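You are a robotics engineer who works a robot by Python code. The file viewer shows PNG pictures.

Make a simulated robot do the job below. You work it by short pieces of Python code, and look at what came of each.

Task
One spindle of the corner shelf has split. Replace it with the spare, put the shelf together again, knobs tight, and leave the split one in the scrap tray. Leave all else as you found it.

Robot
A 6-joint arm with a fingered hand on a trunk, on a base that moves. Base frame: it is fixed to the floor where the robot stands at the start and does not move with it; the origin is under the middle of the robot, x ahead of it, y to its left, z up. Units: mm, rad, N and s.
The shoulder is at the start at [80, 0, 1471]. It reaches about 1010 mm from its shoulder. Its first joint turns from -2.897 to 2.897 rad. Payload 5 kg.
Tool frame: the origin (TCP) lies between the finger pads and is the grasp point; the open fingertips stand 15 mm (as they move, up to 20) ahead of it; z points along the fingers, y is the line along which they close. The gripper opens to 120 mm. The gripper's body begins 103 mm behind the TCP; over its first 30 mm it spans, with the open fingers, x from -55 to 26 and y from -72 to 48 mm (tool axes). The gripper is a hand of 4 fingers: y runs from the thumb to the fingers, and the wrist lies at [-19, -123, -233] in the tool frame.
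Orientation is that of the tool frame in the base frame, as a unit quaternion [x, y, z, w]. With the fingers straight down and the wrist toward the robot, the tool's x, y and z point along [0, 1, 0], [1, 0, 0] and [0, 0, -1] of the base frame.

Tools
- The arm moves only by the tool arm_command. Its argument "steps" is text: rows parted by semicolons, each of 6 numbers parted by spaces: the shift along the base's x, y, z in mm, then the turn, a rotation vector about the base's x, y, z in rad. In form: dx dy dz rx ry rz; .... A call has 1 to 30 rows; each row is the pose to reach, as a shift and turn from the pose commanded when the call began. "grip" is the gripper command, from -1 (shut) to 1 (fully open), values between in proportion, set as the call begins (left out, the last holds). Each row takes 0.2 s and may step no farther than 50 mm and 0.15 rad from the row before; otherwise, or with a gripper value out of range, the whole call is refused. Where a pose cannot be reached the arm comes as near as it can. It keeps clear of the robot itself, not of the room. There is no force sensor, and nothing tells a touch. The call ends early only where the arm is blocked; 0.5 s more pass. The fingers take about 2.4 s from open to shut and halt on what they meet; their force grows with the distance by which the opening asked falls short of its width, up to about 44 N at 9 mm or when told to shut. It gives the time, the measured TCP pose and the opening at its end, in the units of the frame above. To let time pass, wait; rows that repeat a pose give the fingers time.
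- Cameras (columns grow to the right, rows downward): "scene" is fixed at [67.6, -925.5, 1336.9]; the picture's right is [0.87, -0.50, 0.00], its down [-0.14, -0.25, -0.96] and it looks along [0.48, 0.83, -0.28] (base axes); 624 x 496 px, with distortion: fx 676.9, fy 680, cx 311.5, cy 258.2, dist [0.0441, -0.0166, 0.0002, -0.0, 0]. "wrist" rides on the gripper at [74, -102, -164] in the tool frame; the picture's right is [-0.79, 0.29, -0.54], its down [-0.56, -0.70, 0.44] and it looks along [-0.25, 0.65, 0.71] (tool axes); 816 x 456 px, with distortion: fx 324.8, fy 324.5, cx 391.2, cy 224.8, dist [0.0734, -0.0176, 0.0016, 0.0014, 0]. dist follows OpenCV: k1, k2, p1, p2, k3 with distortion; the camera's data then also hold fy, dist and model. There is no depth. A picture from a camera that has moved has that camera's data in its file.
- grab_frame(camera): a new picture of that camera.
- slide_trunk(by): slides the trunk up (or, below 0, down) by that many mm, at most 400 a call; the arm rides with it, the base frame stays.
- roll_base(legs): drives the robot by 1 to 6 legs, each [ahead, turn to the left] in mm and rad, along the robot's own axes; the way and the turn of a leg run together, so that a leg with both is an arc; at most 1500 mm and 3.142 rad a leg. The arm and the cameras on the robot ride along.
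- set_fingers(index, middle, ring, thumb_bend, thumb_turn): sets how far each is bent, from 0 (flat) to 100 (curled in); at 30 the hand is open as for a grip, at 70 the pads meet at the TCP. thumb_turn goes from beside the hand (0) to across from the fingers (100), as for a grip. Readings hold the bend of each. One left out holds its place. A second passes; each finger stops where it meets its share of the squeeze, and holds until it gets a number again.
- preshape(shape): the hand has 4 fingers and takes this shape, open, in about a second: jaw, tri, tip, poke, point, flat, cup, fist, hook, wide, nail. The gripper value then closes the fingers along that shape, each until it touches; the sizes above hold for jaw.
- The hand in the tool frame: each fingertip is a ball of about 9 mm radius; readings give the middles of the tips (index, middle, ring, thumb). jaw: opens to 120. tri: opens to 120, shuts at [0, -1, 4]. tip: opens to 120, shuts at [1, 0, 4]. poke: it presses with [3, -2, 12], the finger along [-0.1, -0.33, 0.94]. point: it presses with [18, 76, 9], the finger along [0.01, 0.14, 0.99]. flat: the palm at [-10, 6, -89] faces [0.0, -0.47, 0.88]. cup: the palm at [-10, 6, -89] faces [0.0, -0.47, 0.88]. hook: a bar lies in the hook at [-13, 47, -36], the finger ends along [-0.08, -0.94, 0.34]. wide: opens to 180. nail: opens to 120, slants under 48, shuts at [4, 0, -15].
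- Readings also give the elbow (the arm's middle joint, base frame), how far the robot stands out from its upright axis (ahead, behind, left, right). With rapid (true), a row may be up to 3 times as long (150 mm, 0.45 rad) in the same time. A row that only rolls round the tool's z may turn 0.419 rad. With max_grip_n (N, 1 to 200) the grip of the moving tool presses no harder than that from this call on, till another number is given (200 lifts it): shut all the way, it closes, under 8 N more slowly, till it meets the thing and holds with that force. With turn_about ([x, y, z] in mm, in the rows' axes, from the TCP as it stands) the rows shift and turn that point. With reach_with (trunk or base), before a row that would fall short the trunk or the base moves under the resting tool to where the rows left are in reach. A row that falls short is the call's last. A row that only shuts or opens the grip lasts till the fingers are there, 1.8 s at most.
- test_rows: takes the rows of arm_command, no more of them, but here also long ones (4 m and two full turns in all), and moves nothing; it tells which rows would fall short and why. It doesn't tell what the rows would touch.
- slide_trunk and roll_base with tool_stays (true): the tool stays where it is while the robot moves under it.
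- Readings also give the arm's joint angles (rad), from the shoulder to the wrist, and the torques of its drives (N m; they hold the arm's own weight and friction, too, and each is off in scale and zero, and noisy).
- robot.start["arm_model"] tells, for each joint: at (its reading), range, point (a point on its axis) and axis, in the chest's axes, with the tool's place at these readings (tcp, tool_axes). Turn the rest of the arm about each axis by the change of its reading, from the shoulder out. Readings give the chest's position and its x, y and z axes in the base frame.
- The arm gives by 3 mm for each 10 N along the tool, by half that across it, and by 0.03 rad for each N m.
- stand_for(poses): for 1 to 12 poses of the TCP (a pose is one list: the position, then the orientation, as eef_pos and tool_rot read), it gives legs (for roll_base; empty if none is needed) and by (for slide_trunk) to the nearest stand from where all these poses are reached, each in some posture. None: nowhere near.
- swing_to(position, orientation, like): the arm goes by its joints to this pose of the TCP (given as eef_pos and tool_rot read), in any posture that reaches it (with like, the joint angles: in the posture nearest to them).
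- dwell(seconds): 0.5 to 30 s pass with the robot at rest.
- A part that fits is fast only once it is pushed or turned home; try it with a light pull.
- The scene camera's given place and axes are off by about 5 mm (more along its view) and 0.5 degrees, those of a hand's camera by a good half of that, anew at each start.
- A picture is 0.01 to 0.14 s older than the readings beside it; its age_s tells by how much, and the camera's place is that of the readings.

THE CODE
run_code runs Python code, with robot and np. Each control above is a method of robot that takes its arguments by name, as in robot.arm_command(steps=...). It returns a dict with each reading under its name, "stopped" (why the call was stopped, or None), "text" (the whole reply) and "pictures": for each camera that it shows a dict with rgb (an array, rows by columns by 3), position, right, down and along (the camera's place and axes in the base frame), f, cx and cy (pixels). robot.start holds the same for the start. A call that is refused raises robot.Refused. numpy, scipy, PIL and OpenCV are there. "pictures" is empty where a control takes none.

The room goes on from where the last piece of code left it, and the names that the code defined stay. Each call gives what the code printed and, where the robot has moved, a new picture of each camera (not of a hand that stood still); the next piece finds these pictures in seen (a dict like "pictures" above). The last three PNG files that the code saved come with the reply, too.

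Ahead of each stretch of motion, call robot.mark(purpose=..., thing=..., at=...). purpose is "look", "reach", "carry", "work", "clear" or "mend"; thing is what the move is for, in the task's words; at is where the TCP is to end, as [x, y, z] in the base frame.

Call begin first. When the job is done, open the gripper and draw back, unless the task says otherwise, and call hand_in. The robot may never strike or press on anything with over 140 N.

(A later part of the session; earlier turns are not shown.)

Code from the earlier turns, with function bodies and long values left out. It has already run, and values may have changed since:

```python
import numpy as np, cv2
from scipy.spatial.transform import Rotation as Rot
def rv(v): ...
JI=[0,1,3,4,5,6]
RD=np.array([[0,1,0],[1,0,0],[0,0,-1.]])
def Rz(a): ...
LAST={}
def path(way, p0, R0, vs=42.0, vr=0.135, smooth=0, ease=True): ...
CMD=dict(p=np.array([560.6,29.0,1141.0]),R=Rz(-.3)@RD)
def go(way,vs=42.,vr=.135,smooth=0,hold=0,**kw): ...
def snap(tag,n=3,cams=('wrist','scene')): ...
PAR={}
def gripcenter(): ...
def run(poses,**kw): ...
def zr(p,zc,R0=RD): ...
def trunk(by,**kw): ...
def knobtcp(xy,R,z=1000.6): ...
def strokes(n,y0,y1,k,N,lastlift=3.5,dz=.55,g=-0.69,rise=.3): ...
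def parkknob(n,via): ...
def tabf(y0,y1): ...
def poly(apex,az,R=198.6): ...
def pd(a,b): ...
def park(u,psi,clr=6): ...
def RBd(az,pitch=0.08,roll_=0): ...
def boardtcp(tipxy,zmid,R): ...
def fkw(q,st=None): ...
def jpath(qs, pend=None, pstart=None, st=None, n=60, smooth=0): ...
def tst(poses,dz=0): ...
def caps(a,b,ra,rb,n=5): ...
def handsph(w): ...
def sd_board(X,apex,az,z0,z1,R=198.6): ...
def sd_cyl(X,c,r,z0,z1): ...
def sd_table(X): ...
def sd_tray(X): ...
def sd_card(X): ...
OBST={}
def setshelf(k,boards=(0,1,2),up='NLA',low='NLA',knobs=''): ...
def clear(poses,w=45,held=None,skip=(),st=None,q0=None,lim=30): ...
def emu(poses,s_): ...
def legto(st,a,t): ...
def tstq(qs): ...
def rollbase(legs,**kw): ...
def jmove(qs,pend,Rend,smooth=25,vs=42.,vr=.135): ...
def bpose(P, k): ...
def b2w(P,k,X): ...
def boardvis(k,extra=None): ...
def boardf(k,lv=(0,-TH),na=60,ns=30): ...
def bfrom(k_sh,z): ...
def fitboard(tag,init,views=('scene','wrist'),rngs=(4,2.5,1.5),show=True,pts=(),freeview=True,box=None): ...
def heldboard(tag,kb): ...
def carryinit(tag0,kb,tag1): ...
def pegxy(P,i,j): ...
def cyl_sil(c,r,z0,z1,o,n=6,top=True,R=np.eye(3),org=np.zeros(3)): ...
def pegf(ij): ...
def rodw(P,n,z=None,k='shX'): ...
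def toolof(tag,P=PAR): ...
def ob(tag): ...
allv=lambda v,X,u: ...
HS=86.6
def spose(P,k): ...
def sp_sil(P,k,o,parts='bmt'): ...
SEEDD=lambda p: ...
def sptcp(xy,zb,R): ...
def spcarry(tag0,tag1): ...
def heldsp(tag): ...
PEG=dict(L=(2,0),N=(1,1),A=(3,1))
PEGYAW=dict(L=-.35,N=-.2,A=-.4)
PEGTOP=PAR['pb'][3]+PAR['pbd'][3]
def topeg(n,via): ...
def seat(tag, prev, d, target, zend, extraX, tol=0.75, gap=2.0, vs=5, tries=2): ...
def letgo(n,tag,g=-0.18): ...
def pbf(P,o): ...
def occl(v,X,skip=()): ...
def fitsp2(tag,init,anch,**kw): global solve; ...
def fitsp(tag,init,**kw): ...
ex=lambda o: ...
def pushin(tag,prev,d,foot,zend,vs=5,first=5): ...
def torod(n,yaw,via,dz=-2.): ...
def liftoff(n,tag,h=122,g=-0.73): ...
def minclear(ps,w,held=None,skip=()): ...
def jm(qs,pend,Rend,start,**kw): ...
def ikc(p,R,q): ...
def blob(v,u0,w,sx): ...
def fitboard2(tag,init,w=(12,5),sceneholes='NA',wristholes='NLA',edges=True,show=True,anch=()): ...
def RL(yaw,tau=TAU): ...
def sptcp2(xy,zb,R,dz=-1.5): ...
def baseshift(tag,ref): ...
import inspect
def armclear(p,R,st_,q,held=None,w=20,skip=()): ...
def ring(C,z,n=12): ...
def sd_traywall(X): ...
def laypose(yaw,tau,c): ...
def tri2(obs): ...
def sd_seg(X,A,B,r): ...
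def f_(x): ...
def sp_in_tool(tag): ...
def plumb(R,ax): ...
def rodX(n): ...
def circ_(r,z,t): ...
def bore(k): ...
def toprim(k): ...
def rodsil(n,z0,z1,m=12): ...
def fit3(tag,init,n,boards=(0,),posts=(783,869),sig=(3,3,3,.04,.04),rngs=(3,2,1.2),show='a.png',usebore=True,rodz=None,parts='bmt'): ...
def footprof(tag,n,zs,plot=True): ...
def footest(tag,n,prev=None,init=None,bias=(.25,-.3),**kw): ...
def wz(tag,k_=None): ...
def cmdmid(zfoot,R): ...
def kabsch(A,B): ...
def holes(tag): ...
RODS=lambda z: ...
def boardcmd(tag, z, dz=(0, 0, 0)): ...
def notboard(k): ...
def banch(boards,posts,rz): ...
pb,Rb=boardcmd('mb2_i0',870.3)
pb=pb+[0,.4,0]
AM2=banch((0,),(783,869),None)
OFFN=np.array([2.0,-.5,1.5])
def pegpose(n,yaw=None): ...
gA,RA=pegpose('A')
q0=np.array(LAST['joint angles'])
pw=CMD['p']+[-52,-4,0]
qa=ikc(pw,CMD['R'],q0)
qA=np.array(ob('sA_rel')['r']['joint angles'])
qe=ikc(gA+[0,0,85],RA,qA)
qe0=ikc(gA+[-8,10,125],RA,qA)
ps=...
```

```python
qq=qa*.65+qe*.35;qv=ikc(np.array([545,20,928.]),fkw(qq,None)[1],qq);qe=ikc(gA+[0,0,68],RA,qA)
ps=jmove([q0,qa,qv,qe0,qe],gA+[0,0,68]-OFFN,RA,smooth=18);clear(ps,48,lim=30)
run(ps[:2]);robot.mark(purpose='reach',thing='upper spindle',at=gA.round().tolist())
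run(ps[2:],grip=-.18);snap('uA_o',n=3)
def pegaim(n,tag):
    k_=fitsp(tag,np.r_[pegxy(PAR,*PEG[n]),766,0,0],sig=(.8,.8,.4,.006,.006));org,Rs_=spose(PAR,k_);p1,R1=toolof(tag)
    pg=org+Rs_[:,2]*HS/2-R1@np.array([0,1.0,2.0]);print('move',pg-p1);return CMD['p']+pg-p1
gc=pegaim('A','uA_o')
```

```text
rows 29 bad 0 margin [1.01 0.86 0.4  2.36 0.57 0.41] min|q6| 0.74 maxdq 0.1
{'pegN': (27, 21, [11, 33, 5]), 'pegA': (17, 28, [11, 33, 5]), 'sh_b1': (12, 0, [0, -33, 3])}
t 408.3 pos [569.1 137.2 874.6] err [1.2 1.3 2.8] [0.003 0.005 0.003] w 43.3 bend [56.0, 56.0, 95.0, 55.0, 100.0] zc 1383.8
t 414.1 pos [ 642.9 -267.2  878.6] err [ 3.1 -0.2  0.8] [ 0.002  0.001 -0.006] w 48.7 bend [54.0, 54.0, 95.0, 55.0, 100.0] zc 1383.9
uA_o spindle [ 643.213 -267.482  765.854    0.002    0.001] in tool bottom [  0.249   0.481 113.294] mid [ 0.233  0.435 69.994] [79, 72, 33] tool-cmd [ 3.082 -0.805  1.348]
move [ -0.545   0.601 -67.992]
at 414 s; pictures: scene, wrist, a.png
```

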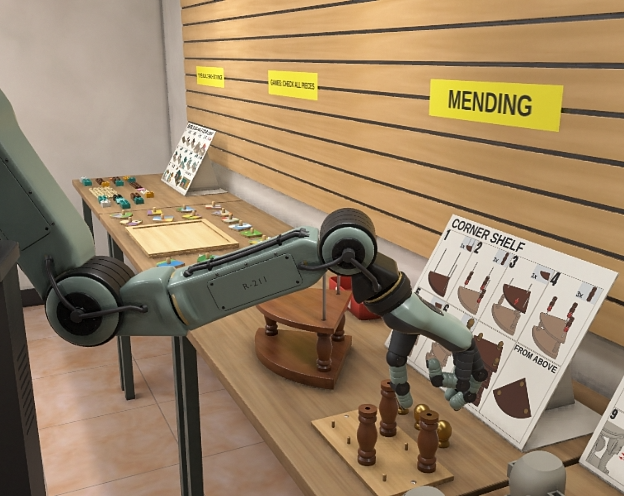

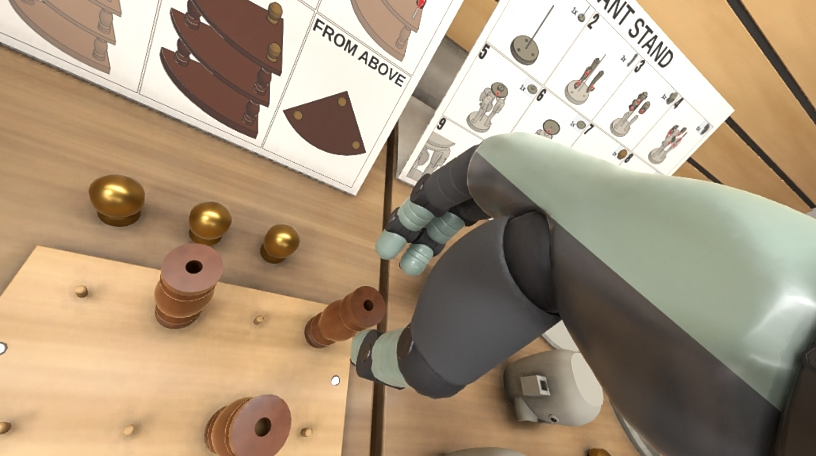

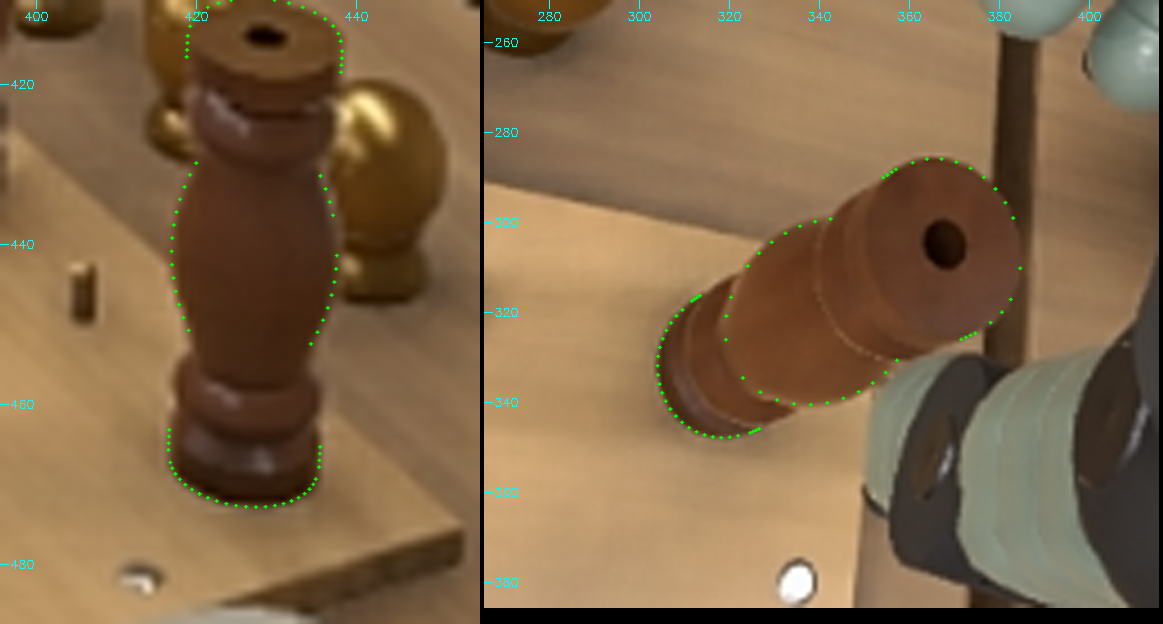

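```python
def takesp(n,gc,g=-.73):
    go([(gc,CMD['R'])],vs=22);run([(CMD['p'],CMD['R'])],grip=g);snap('u%s_g'%n,n=2);print(gripcenter(),LAST['fingertips']);assert 17<LAST['width']<24
    del OBST['peg'+n]
HV=np.c_[np.zeros(6),np.ones(6),45.3-np.linspace(13,HS-13,6),np.full(6,15)]
def carrysp(n,yaw,via,gap=8,offn=np.array([2.,0,2.])):
    R=Rz(yaw)@RD;tip=np.r_[rodw(PAR,n)[:2],989.3];p=tip+[0,0,gap]-R@np.array([0,1,45.5])-offn
    ps=path([(CMD['p']+[0,0,16],CMD['R'])],CMD['p'],CMD['R'],vs=9,ease=False)
    ps+=path([(CMD['p']+[0,0,100],CMD['R'])]+via+[(p+[-5,-25,24],R),(p+[0,0,12],R),(p,R)],*ps[-1],smooth=30)
    clear(ps,20,held=HV,lim=40);assert minclear(ps[1:],20,HV)>3
    robot.mark(purpose='carry',thing='upper spindle',at=(p+offn-[0,0,110+gap]).round().tolist())
    run(ps);tag='u%s_ov'%n;snap(tag,n=5);print(gripcenter(),LAST['fingertips']);p1,R1=toolof(tag)
    return footest(tag,n,init=np.r_[p1+R1@[0,1,45.5],0,0],boards=(0,1),posts=(783,869))
takesp('A',gc)
d=carrysp('A',0.,[(np.array([700,-90,1030.]),Rz(-.2)@RD)])
```

```text
t 415.6 pos [ 642.  -266.7  811.9] err [ 2.8 -0.3  2.1] [-0.    -0.    -0.006] w 48.7 bend [54.0, 54.0, 95.0, 55.0, 100.0] zc 1383.8
t 416.9 pos [ 641.9 -266.7  811.7] err [ 2.7 -0.3  1.9] [-0.    -0.    -0.006] w 25.2 bend [64.0, 64.0, 97.0, 62.0, 100.0] zc 1383.8
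[ 0.188  4.048 19.165] [[12.3, 18.9, 2.8], [-11.8, 19.0, 3.2], [-33.2, -8.4, -68.5], [1.0, -15.6, 0.7]]
Traceback (most recent call last):
  File "code137", line 13, in <module>
    takesp('A',gc)
    ~~~~~~^^^^^^^^
  File "code137", line 2, in takesp
    go([(gc,CMD['R'])],vs=22);run([(CMD['p'],CMD['R'])],grip=g);snap('u%s_g'%n,n=2);print(gripcenter(),LAST['fingertips']);assert 17<LAST['width']<24
                                                                                                                                  ^^^^^^^^^^^^^^^^^^^
AssertionError
at 417 s; pictures: scene, wrist
```

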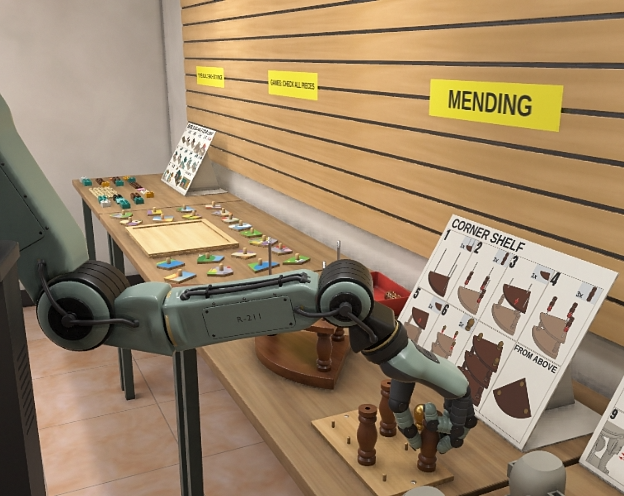

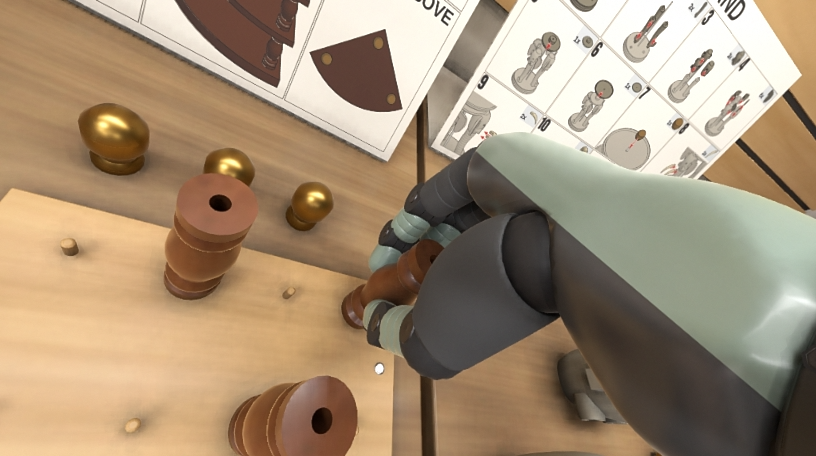

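```python
kk=fitsp('uA_g',PAR['sp_uA_o'],show=None)
assert np.abs(PAR[kk][3:]).max()<.06
del OBST['pegA']
d=carrysp('A',0.,[(np.array([700,-90,1030.]),Rz(-.2)@RD)])
```

```text
uA_g spindle [ 643.091 -267.404  767.013    0.003    0.052] in tool bottom [-0.109  1.444 44.007] mid [0.676 3.59  0.768] [35, 47, 28] tool-cmd [ 2.554 -0.336  1.212]
rows 17 bad 0 margin [1.01 1.52 0.75 2.73 0.28 2.78] min|q6| 1.14 maxdq 0.11
{'table': (10, 0, [0, 1, 32]), 'eleph': (26, 0, [-36, 35, -42]), 'pegL': (22, 0, [0, -38, -47]), 'sh_rodA': (5, 16, [0, 1, 32])}
t 420.9 pos [ 758.9  153.4 1042.6] err [2.3 0.6 1.8] [ 0.001 -0.001 -0.004] w 20.6 bend [64.0, 65.0, 100.0, 64.0, 100.0] zc 1383.8
[ 1.491  3.363 18.567] [[12.1, 18.6, 4.8], [-11.0, 17.1, 4.3], [-34.2, -4.4, -78.0], [1.1, -15.7, 2.8]]
uA_ov spindle [760.998 153.317 997.35   -0.001   0.039] in tool foot [ 0.235  2.235 46.128] [40, 42, 5, 7, 37, 19] v [-0.072 -0.218  0.84   0.002  0.001 -0.002] tool-cmd [2.146 0.079 2.678]
lateral direct 0.95 fit 0.89 depth 1.14 -> move [-1.257 -0.898 -8.05 ]
at 421 s; pictures: scene, wrist, a.png
```

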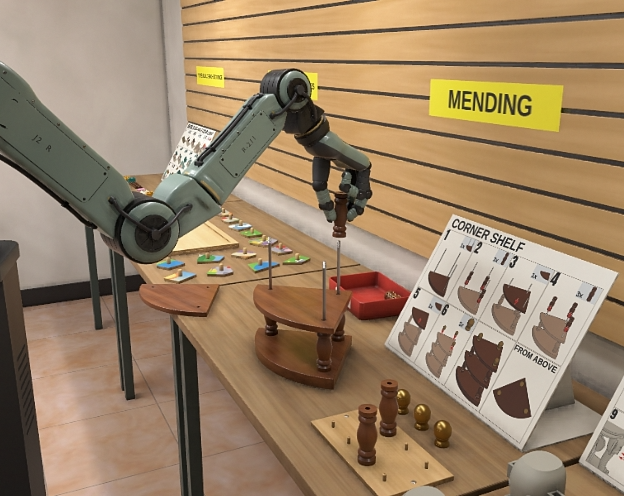

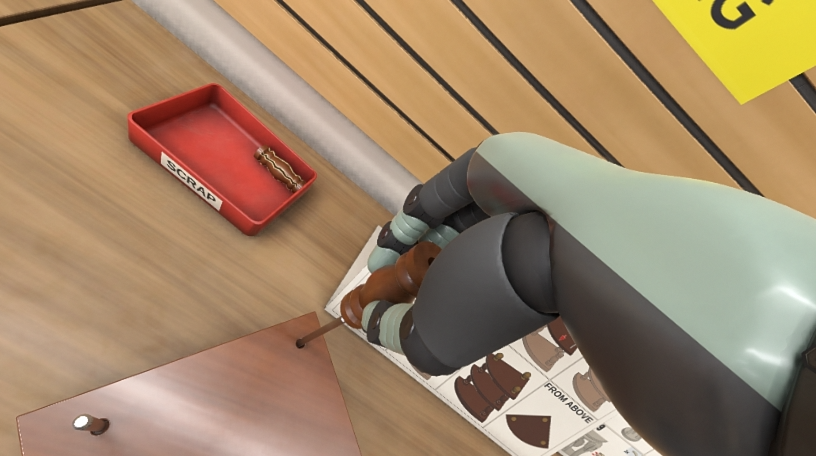

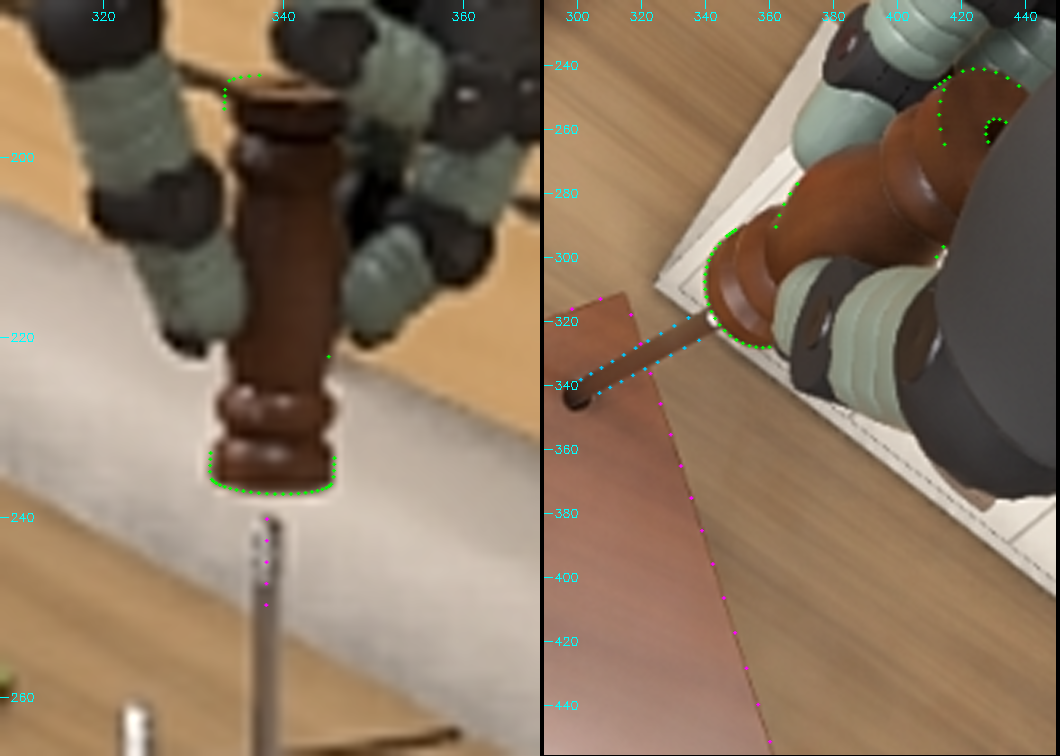

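```python
KW=dict(boards=(0,1),posts=(783,869))
def startsp(n,d,prev,tol=1.0):
    for i in range(3):
        run([(CMD['p']+[d[0]*.9,d[1]*.9,min(d[2]+2.2,0)],CMD['R'])],quiet=True);t='u%s_c%d'%(n,i);snap(t,n=5);d=footest(t,n,prev,bias=(.2,-.1),**KW);prev=t
        if np.linalg.norm(d[:2])<tol: break
    else: raise RuntimeError('not aligned')
    robot.mark(purpose='work',thing='upper spindle',at=(CMD['p']+[0,0,d[2]-110]).round().tolist())
    run(path([(CMD['p']+[d[0]*.5,d[1]*.5,d[2]-4.5],CMD['R'])],CMD['p'],CMD['R'],vs=2.6,ease=False),quiet=True);t='u%s_i0'%n;snap(t,n=3);d=footest(t,n,prev,bias=(.2,-.1),**KW);print(LAST['fingertips']);return d
d=startsp('A',d,'uA_ov')
```

```text
uA_c0 spindle [759.808 152.058 991.482  -0.004   0.046] in tool foot [-0.364  2.147 46.177] [39, 43, 5, 7, 37, 17] v [-0.127 -0.126  1.503  0.002  0.002 -0.003] tool-cmd [2.263 0.191 2.715]
lateral direct 0.62 fit 0.57 depth -0.57 -> move [ 0.001  0.554 -2.182]
uA_i0 spindle [760.855 152.183 984.941   0.006   0.045] in tool foot [ 0.076  2.303 46.43 ] [41, 42, 5, 6, 37, 17] v [ 0.594  0.457  1.212  0.003  0.002 -0.002] tool-cmd [ 3.168 -0.412  3.108]
lateral direct 1.43 fit 1.38 depth 0.10 -> move [-1.045  0.429  4.359]
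[[10.8, 18.4, 3.7], [-12.1, 17.7, 4.5], [-34.2, -4.4, -78.0], [0.9, -15.6, 2.7]]
at 423 s; pictures: scene, wrist, a.png
```

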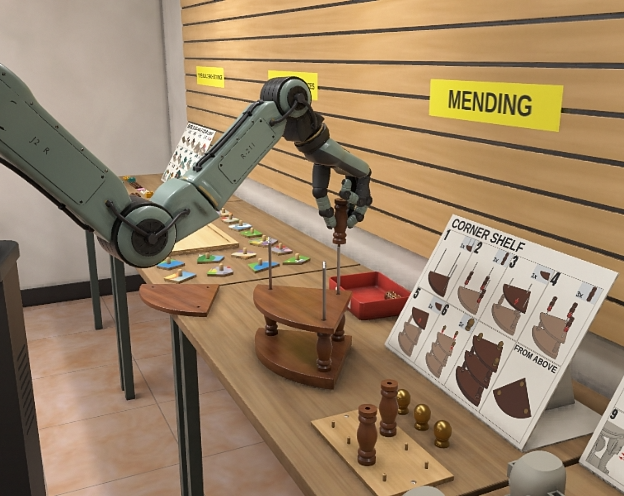

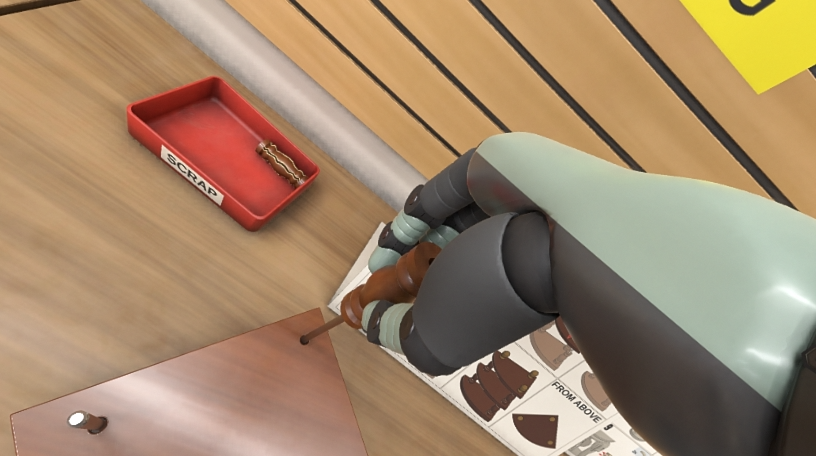

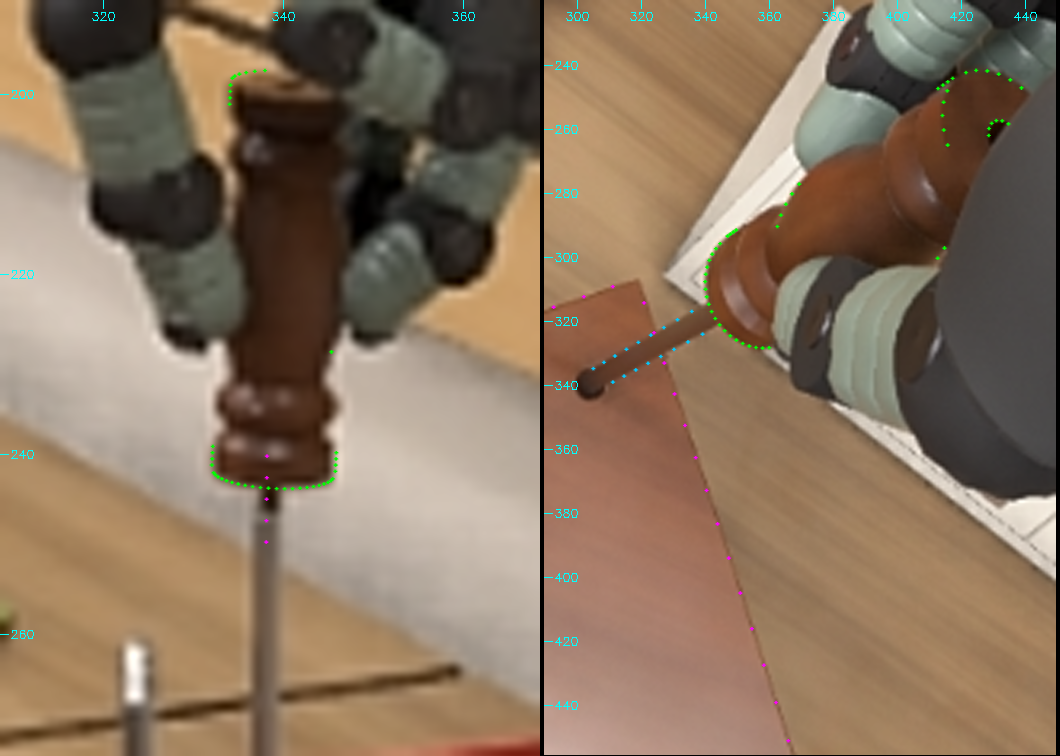

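```python
def downsp(n,tag):
    b,ax=sp_in_tool(tag);p1,R1=toolof(tag);off=p1-CMD['p'];rc=rodw(PAR,n)[:2]+[.3,-.1]
    M=rv(.85*Rot.from_matrix(plumb(R1,ax)@R1.T).as_rotvec());mid=b+ax*HS/2
    cm=lambda z:np.r_[rc,z+HS/2]-M@R1@mid-off;R=M@CMD['R']
    ps=path([(cm(968),R)],CMD['p'],CMD['R'],vs=6,ease=False);ps+=path([(cm(886),R)],*ps[-1],vs=14,ease=False);ps+=path([(cm(879.2),R)],*ps[-1],vs=4,ease=False)
    run(ps);t='u%s_dn'%n;snap(t,n=3);print(LAST['fingertips'],baseshift(t,'uA_ov'))
    return fit3(t,np.r_[rc,881,0,0],n,usebore=False,rodz=890,sig=(1,1,5,.008,.008),rngs=(4,2.5,1.2),**KW)
kk=downsp('A','uA_i0')
```

```text
t 425.8 pos [756.1 152.3 924.1] err [ 3.6 -0.9  1.7] [ 0.003 -0.004 -0.008] w 20.3 bend [64.0, 65.0, 100.0, 64.0, 100.0] zc 1383.9
[[10.8, 18.4, 3.7], [-12.1, 17.7, 4.5], [-34.2, -4.4, -78.0], [0.6, -16.4, 2.5]] [[-0.2, -0.0], [-0.0, 0.0], [0.0, -0.1], [-2.8, -8.5], [20.5, 25.1]]
uA_dn spindle [760.507 152.252 885.281  -0.019   0.002] in tool foot [ 0.147  2.633 39.499] [30, 31, 2, 25, 0] v [-0.15  -0.14   0.107  0.003 -0.    -0.001] tool-cmd [ 3.61  -1.047  2.214]
at 426 s; pictures: scene, wrist, a.png
```

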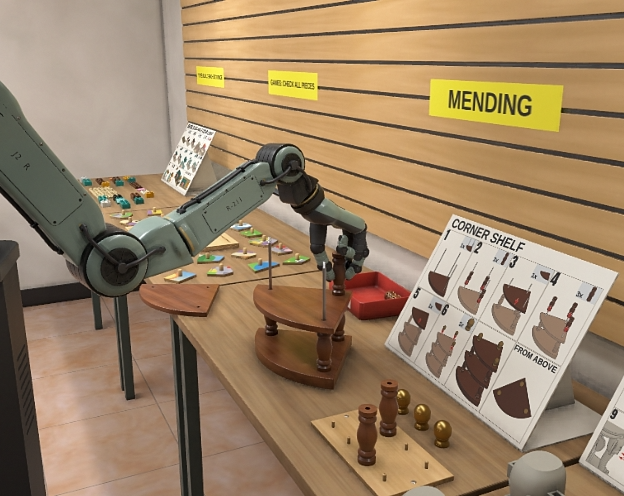

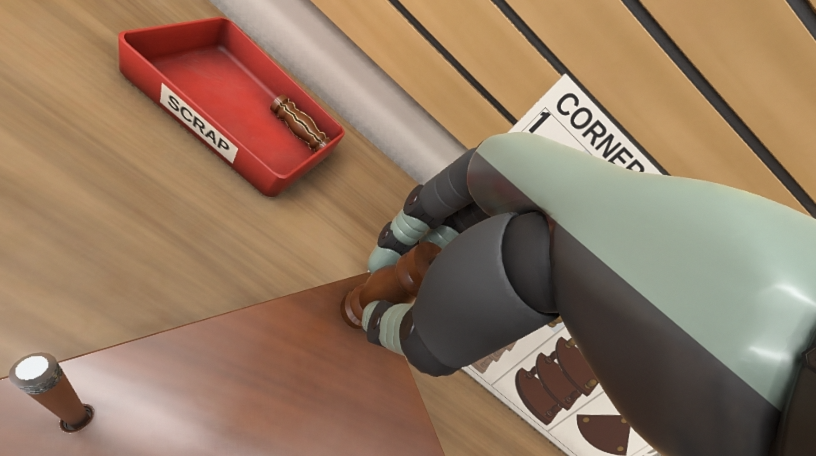

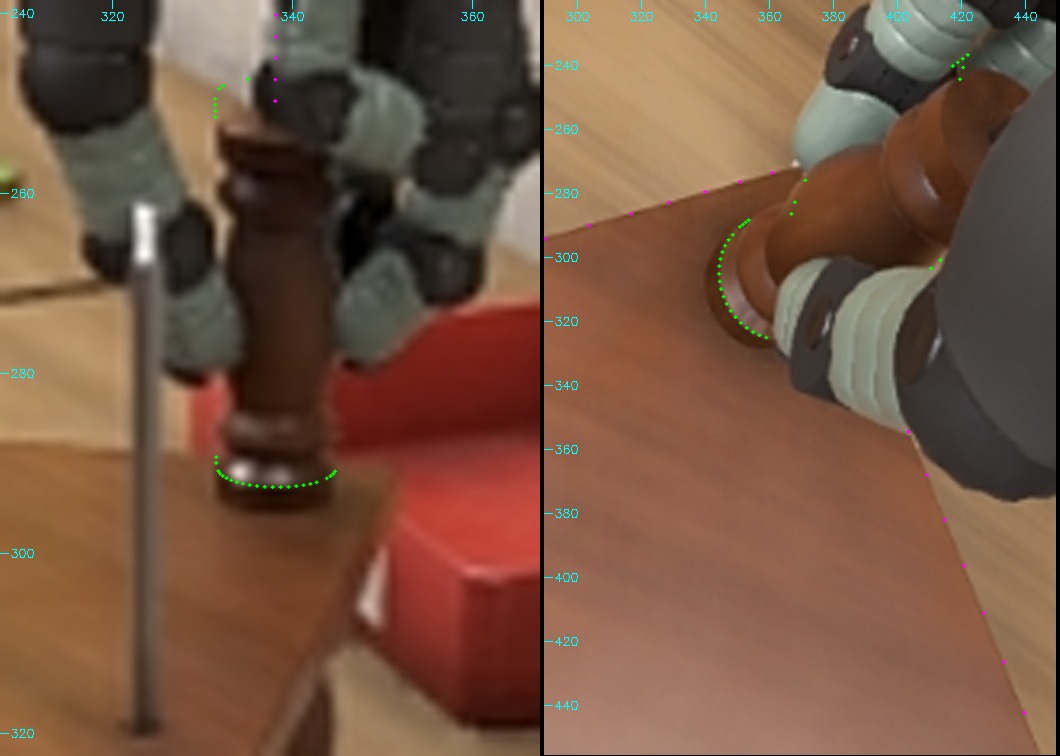

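```python
def nextpeg(n,via,offn=np.array([3.,-.7,1.3])):
    robot.mark(purpose='clear',thing='upper spindle',at=(CMD['p']+[0,0,90]).round().tolist())
    run([(CMD['p'],CMD['R'])],grip=-.18,quiet=True)
    g,R=pegpose(n);p0=CMD['p']
    ps=path([(p0+[0,0,112],CMD['R'])]+via+[(g+[0,8,130]-offn,R),(g+[0,0,68]-offn,R)],p0,CMD['R'],smooth=24);clear(ps,48,lim=35);assert minclear(ps,48)>4
    robot.mark(purpose='reach',thing='upper spindle',at=g.round().tolist())
    run(ps);snap('u%s_o'%n,n=3);return pegaim(n,'u%s_o'%n)
setshelf('shX',(0,1),'A','NLA','')
CMD_=dict(CMD)
g,R=pegpose('N');via=[(np.array([720,-30,1030.]),Rz(-.1)@RD)]
ps=path([(CMD['p']+[0,0,112],CMD['R'])]+via+[(g+[0,8,130],R),(g+[0,0,68],R)],CMD['p'],CMD['R'],smooth=24);clear(ps,48,lim=35)
gc=nextpeg('N',via)
```

```text
rows 14 bad 0 margin [1.15 1.48 0.76 2.7  0.33 2.75] min|q6| 1.36 maxdq 0.1
{'pegN': (20, 13, [11, 33, 5]), 'sh_rodA': (16, 0, [-11, 33, 5]), 'sh_upA': (4, 0, [-11, 33, 5])}
rows 14 bad 0 margin [1.15 1.47 0.76 2.7  0.33 2.75] min|q6| 1.36 maxdq 0.1
{'pegN': (17, 13, [-11, 33, 5]), 'sh_rodA': (16, 0, [-11, 33, 5]), 'sh_upA': (4, 0, [-11, 33, 5])}
t 431.3 pos [ 651.  -162.5  879.3] err [3.  0.3 1.3] [ 0.     0.    -0.005] w 48.5 bend [54.0, 53.0, 95.0, 54.0, 100.0] zc 1383.8
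uN_o spindle [ 651.71  -163.309  765.936    0.002    0.001] in tool bottom [ -0.796   0.412 113.212] mid [-0.913  0.538 69.912] [79, 72, 44] tool-cmd [3.311 0.428 1.147]
move [ -0.568  -0.861 -67.912]
at 431 s; pictures: scene, wrist, a.png
```

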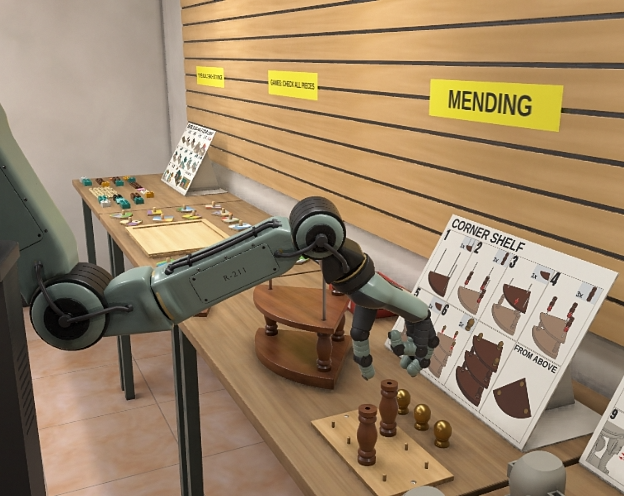

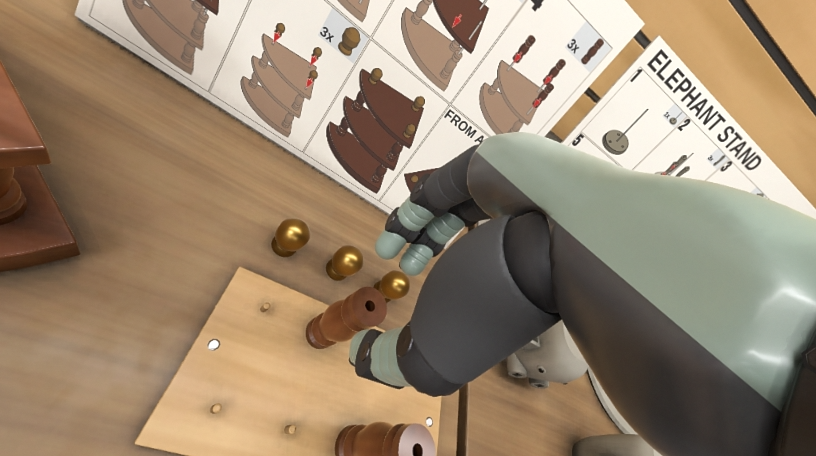

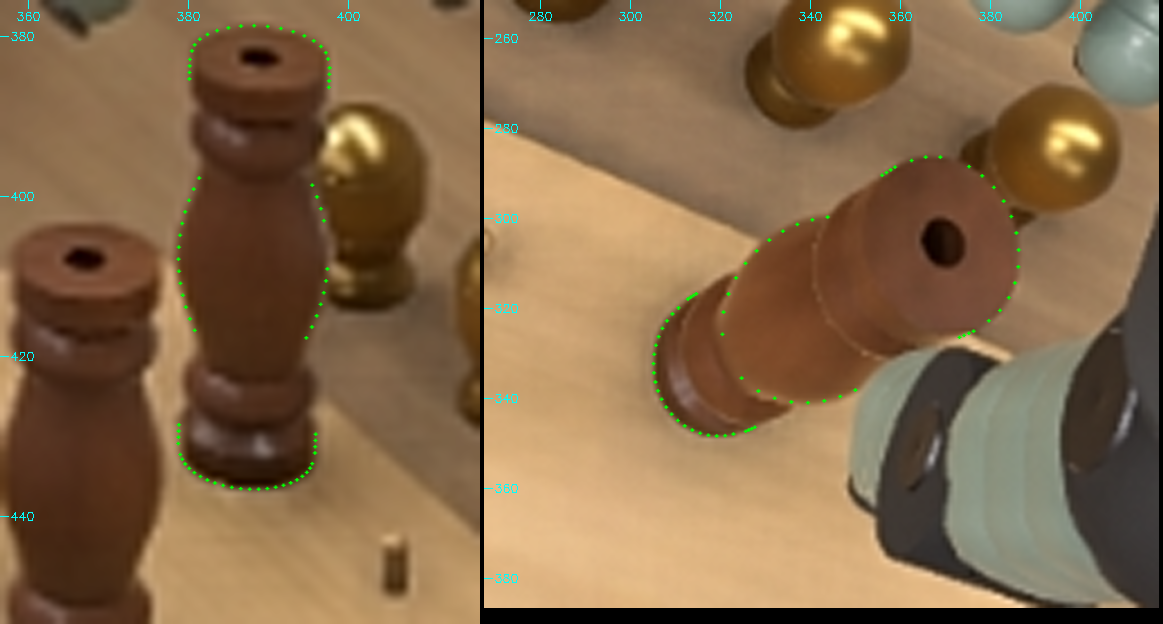

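```python
def takesp(n,gc,g=-.73):
    go([(gc-1.2*CMD['R'][:,1],CMD['R'])],vs=22);run([(CMD['p'],CMD['R'])],grip=g);snap('u%s_g'%n,n=2);c=gripcenter();print(c,LAST['fingertips'])
    k_=fitsp('u%s_g'%n,PAR['sp_u%s_o'%n],show=None);assert 17.5<c[2]<22 and np.abs(PAR[k_][3:]).max()<.07
    del OBST['peg'+n]
takesp('N',gc)
d=carrysp('N',0.,[(np.array([655,-90,1020.]),Rz(-.1)@RD)],offn=np.array([3.,.3,2.5]))
```

```text
t 432.7 pos [ 649.1 -163.6  812.1] err [ 2.8 -0.2  2. ] [ 0.     0.    -0.005] w 48.5 bend [54.0, 53.0, 95.0, 54.0, 100.0] zc 1383.8
t 434.0 pos [ 649.3 -163.6  812. ] err [ 3.  -0.2  1.9] [ 0.     0.    -0.005] w 20.8 bend [65.0, 64.0, 97.0, 63.0, 100.0] zc 1383.8
[-1.249  2.826 18.566] [[11.2, 16.6, 3.8], [-11.2, 18.5, 4.4], [-32.7, -7.8, -69.2], [0.0, -16.2, 1.7]]
uN_g spindle [ 650.506 -163.703  766.821    0.022    0.015] in tool bottom [ 0.56   2.42  45.224] mid [-0.204  3.283  1.939] [47, 45, 43] tool-cmd [ 1.683 -0.37   1.954]
rows 12 bad 0 margin [1.15 1.43 0.53 2.69 0.15 2.72] min|q6| 1.2 maxdq 0.11
{'table': (10, 0, [0, 1, 32]), 'knobL': (23, 0, [11, 32, -9]), 'knobA': (37, 0, [-11, 32, -9]), 'pegL': (34, 0, [0, -38, -47]), 'sh_rodN': (5, 11, [0, 1, 32])}
t 436.9 pos [ 662.6   51.3 1042.1] err [2.5 1.5 1.8] [-0.001  0.001 -0.006] w 19.7 bend [65.0, 64.0, 100.0, 64.0, 100.0] zc 1383.9
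[-1.941  1.256 19.988] [[10.5, 16.9, 4.2], [-11.7, 18.7, 3.2], [-33.1, -4.9, -77.5], [-0.8, -19.2, 2.6]]
uN_ov spindle [663.812  50.315 997.378   0.015  -0.002] in tool foot [ 1.077  2.482 44.814] [38, 39, 5, 4, 73, 20] v [ 0.059 -1.239  0.729  0.001  0.002  0.003] tool-cmd [ 1.482 -0.615  1.903]
lateral direct -0.80 fit -0.32 depth 0.03 -> move [ 0.665 -0.796 -8.078]
at 437 s; pictures: scene, wrist, a.png
```

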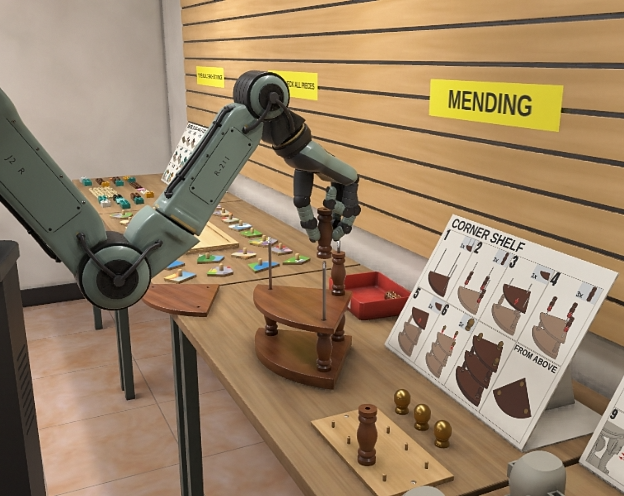

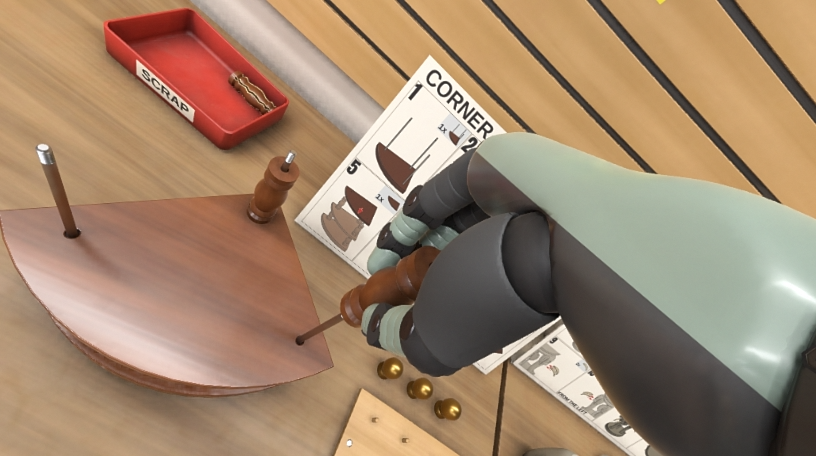

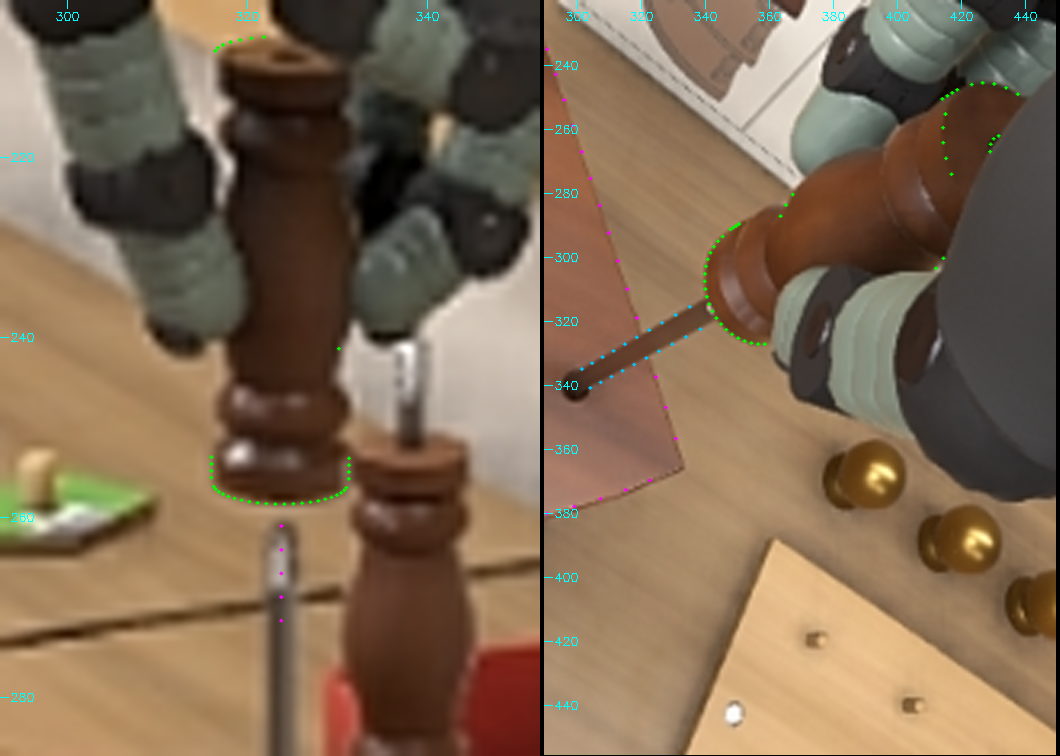

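```python
_src=inspect.getsource(footprof).replace("return np.mean(out),im,e","return (out[0]+13.0 if n=='N' else np.mean(out)),im,e");exec(_src)
d=footest('uN_ov','N',init=PAR['sp_uN_ov'],bias=(.2,-.1),show=None,**KW)
d=startsp('N',d,'uN_ov')
```

```text
uN_ov spindle [663.827  50.309 997.384   0.015  -0.002] in tool foot [ 1.081  2.486 44.813] [38, 39, 5, 4, 73, 20] v [ 0.073 -1.251  0.734  0.001  0.002  0.003] tool-cmd [ 1.496 -0.627  1.908]
lateral direct -0.10 fit -0.30 depth 0.03 -> move [ 0.334 -0.362 -8.084]
uN_c0 spindle [665.818  49.915 992.421   0.015  -0.003] in tool foot [ 1.103  2.399 45.136] [36, 40, 6, 5, 72, 18] v [-0.187 -0.791  0.497  0.002  0.002  0.002] tool-cmd [ 3.218 -0.82   3.147]
lateral direct 1.74 fit 1.60 depth 0.74 -> move [-1.618  0.009 -3.121]
uN_c1 spindle [663.586  49.971 991.18    0.018  -0.004] in tool foot [ 1.155  2.303 45.163] [38, 40, 5, 4, 73, 18] v [-0.322 -0.349  0.13   0.002  0.003  0.003] tool-cmd [ 2.518 -0.793  2.853]
lateral direct -0.10 fit -0.33 depth -0.38 -> move [ 0.559 -0.014 -1.88 ]
uN_i0 spindle [662.945  50.224 984.159   0.018  -0.001] in tool foot [ 0.843  2.274 45.523] [36, 41, 5, 4, 71, 16] v [ 0.497 -0.101  0.049  0.001  0.002  0.002] tool-cmd [ 1.681 -0.191  2.575]
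lateral direct 5.27 fit -1.01 depth -0.50 -> move [-2.154  1.784  5.141]
[[11.7, 16.8, 4.2], [-11.7, 18.7, 3.2], [-33.1, -4.9, -77.5], [-0.8, -19.2, 2.6]]
at 439 s; pictures: scene, wrist, a.png
```

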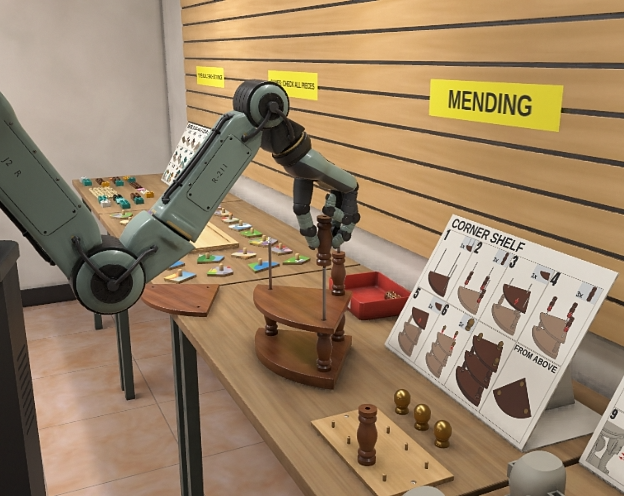

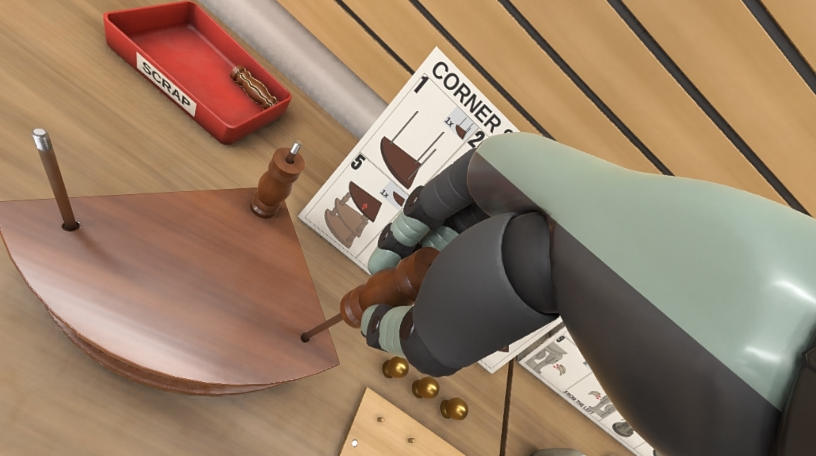

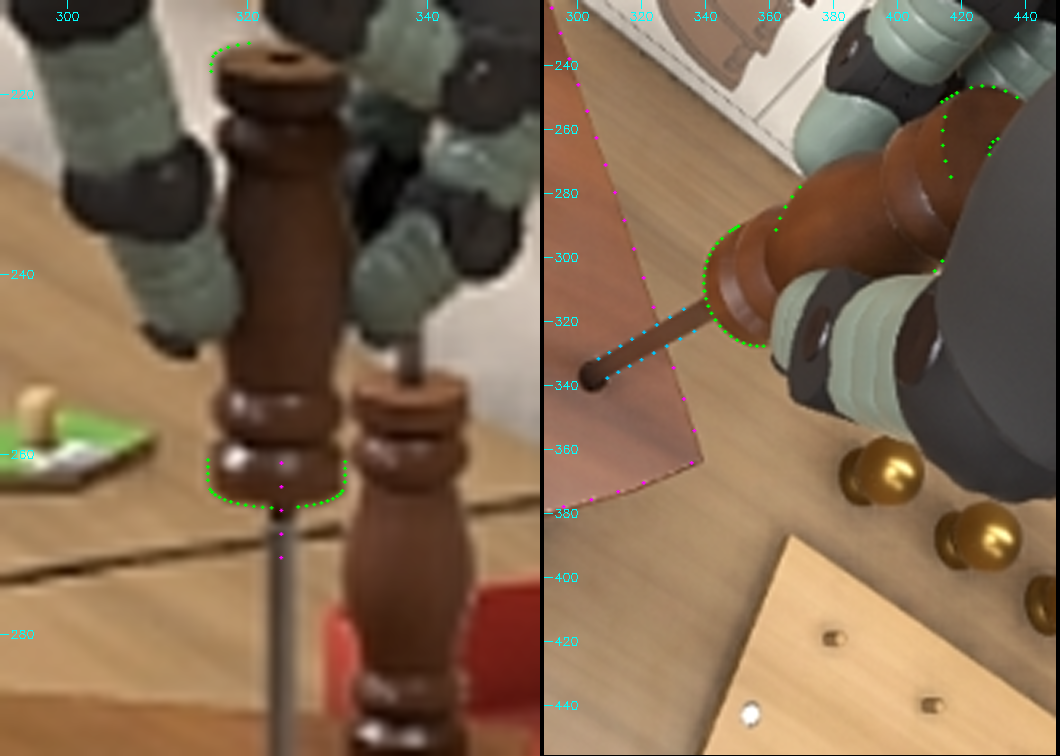

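```python
exec(inspect.getsource(downsp).replace("np.r_[rc,881,0,0]","np.r_[rc,879.3,0,0]").replace("rngs=(4,2.5,1.2)","rngs=(1.5,1.2)"))
kk=downsp('N','uN_i0')
```

```text
t 441.8 pos [663.   51.7 924.4] err [2.4 1.6 2.2] [ 0.001 -0.003 -0.006] w 19.8 bend [65.0, 64.0, 100.0, 63.0, 100.0] zc 1383.9
[[11.7, 16.8, 4.2], [-11.1, 18.3, 4.4], [-33.1, -4.9, -77.5], [-0.8, -19.2, 2.6]] [[-0.4, -0.1], [-0.1, 0.2], [0.0, -0.1], [-9.6, -9.0], [12.9, -35.9]]
uN_dn spindle [664.791  50.701 879.061  -0.      0.003] in tool foot [ 0.883  1.668 45.778] [40, 39, 3, 52, 0] v [-0.147 -0.135  0.66   0.001  0.     0.002] tool-cmd [2.366 0.222 2.676]
at 442 s; pictures: scene, wrist, a.png
```

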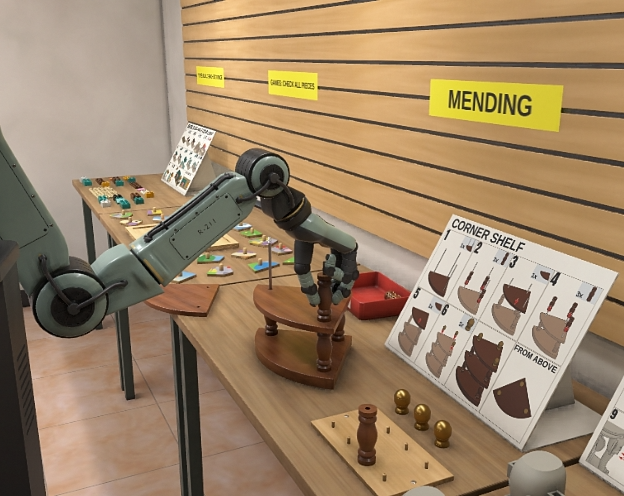

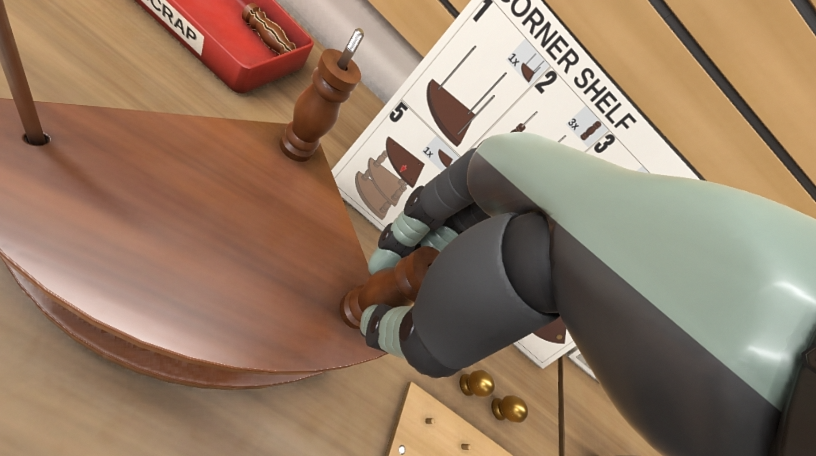

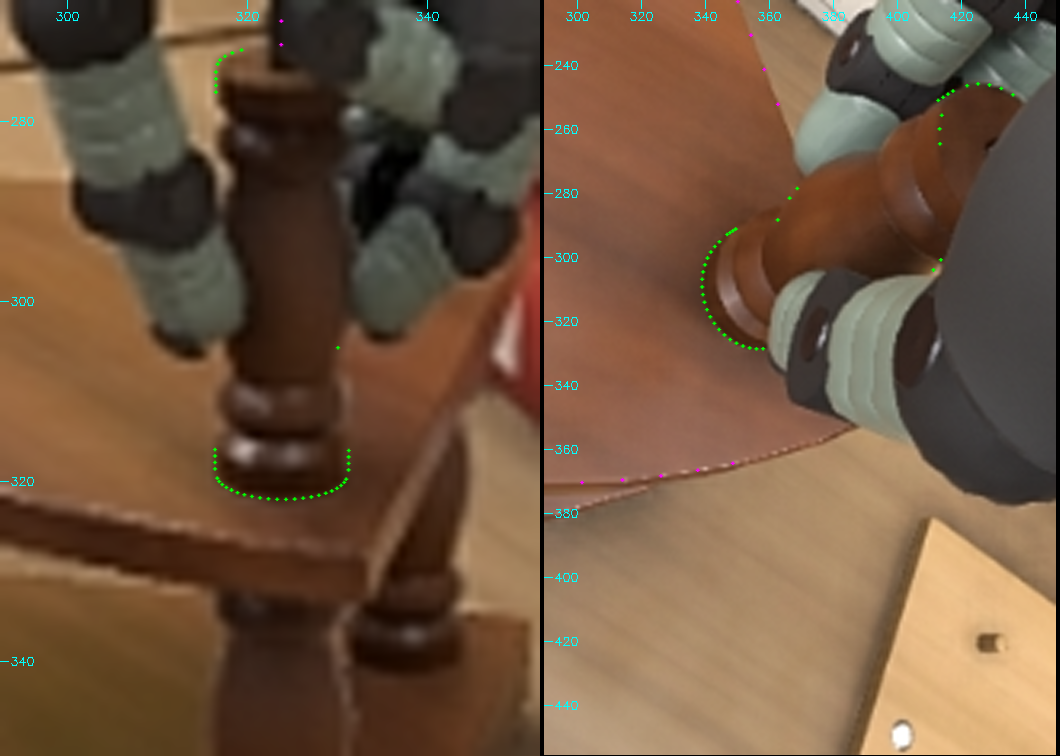

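```python
setshelf('shX',(0,1),'AN','NLA','')
gc=nextpeg('L',[(np.array([630,-70,1015.]),Rz(-.15)@RD)])
```

```text
rows 12 bad 0 margin [1.02 1.36 0.52 2.71 0.21 2.78] min|q6| 1.41 maxdq 0.11
{'pegL': (17, 11, [11, 33, 5]), 'sh_rodN': (20, 1, [11, 33, 5]), 'sh_upN': (8, 0, [11, 33, 5])}
t 446.3 pos [ 574.7 -207.1  879.4] err [1.2 1.4 1.4] [ 0.002  0.004 -0.001] w 48.9 bend [54.0, 53.0, 95.0, 53.0, 100.0] zc 1383.8
uL_o spindle [ 578.552 -209.805  765.935    0.001    0.002] in tool bottom [ -0.163   4.675 112.732] mid [-0.22   4.62  69.432] [82, 76, 91] tool-cmd [1.137 0.375 0.684]
move [  3.069  -1.411 -67.445]
at 446 s; pictures: scene, wrist, a.png
```

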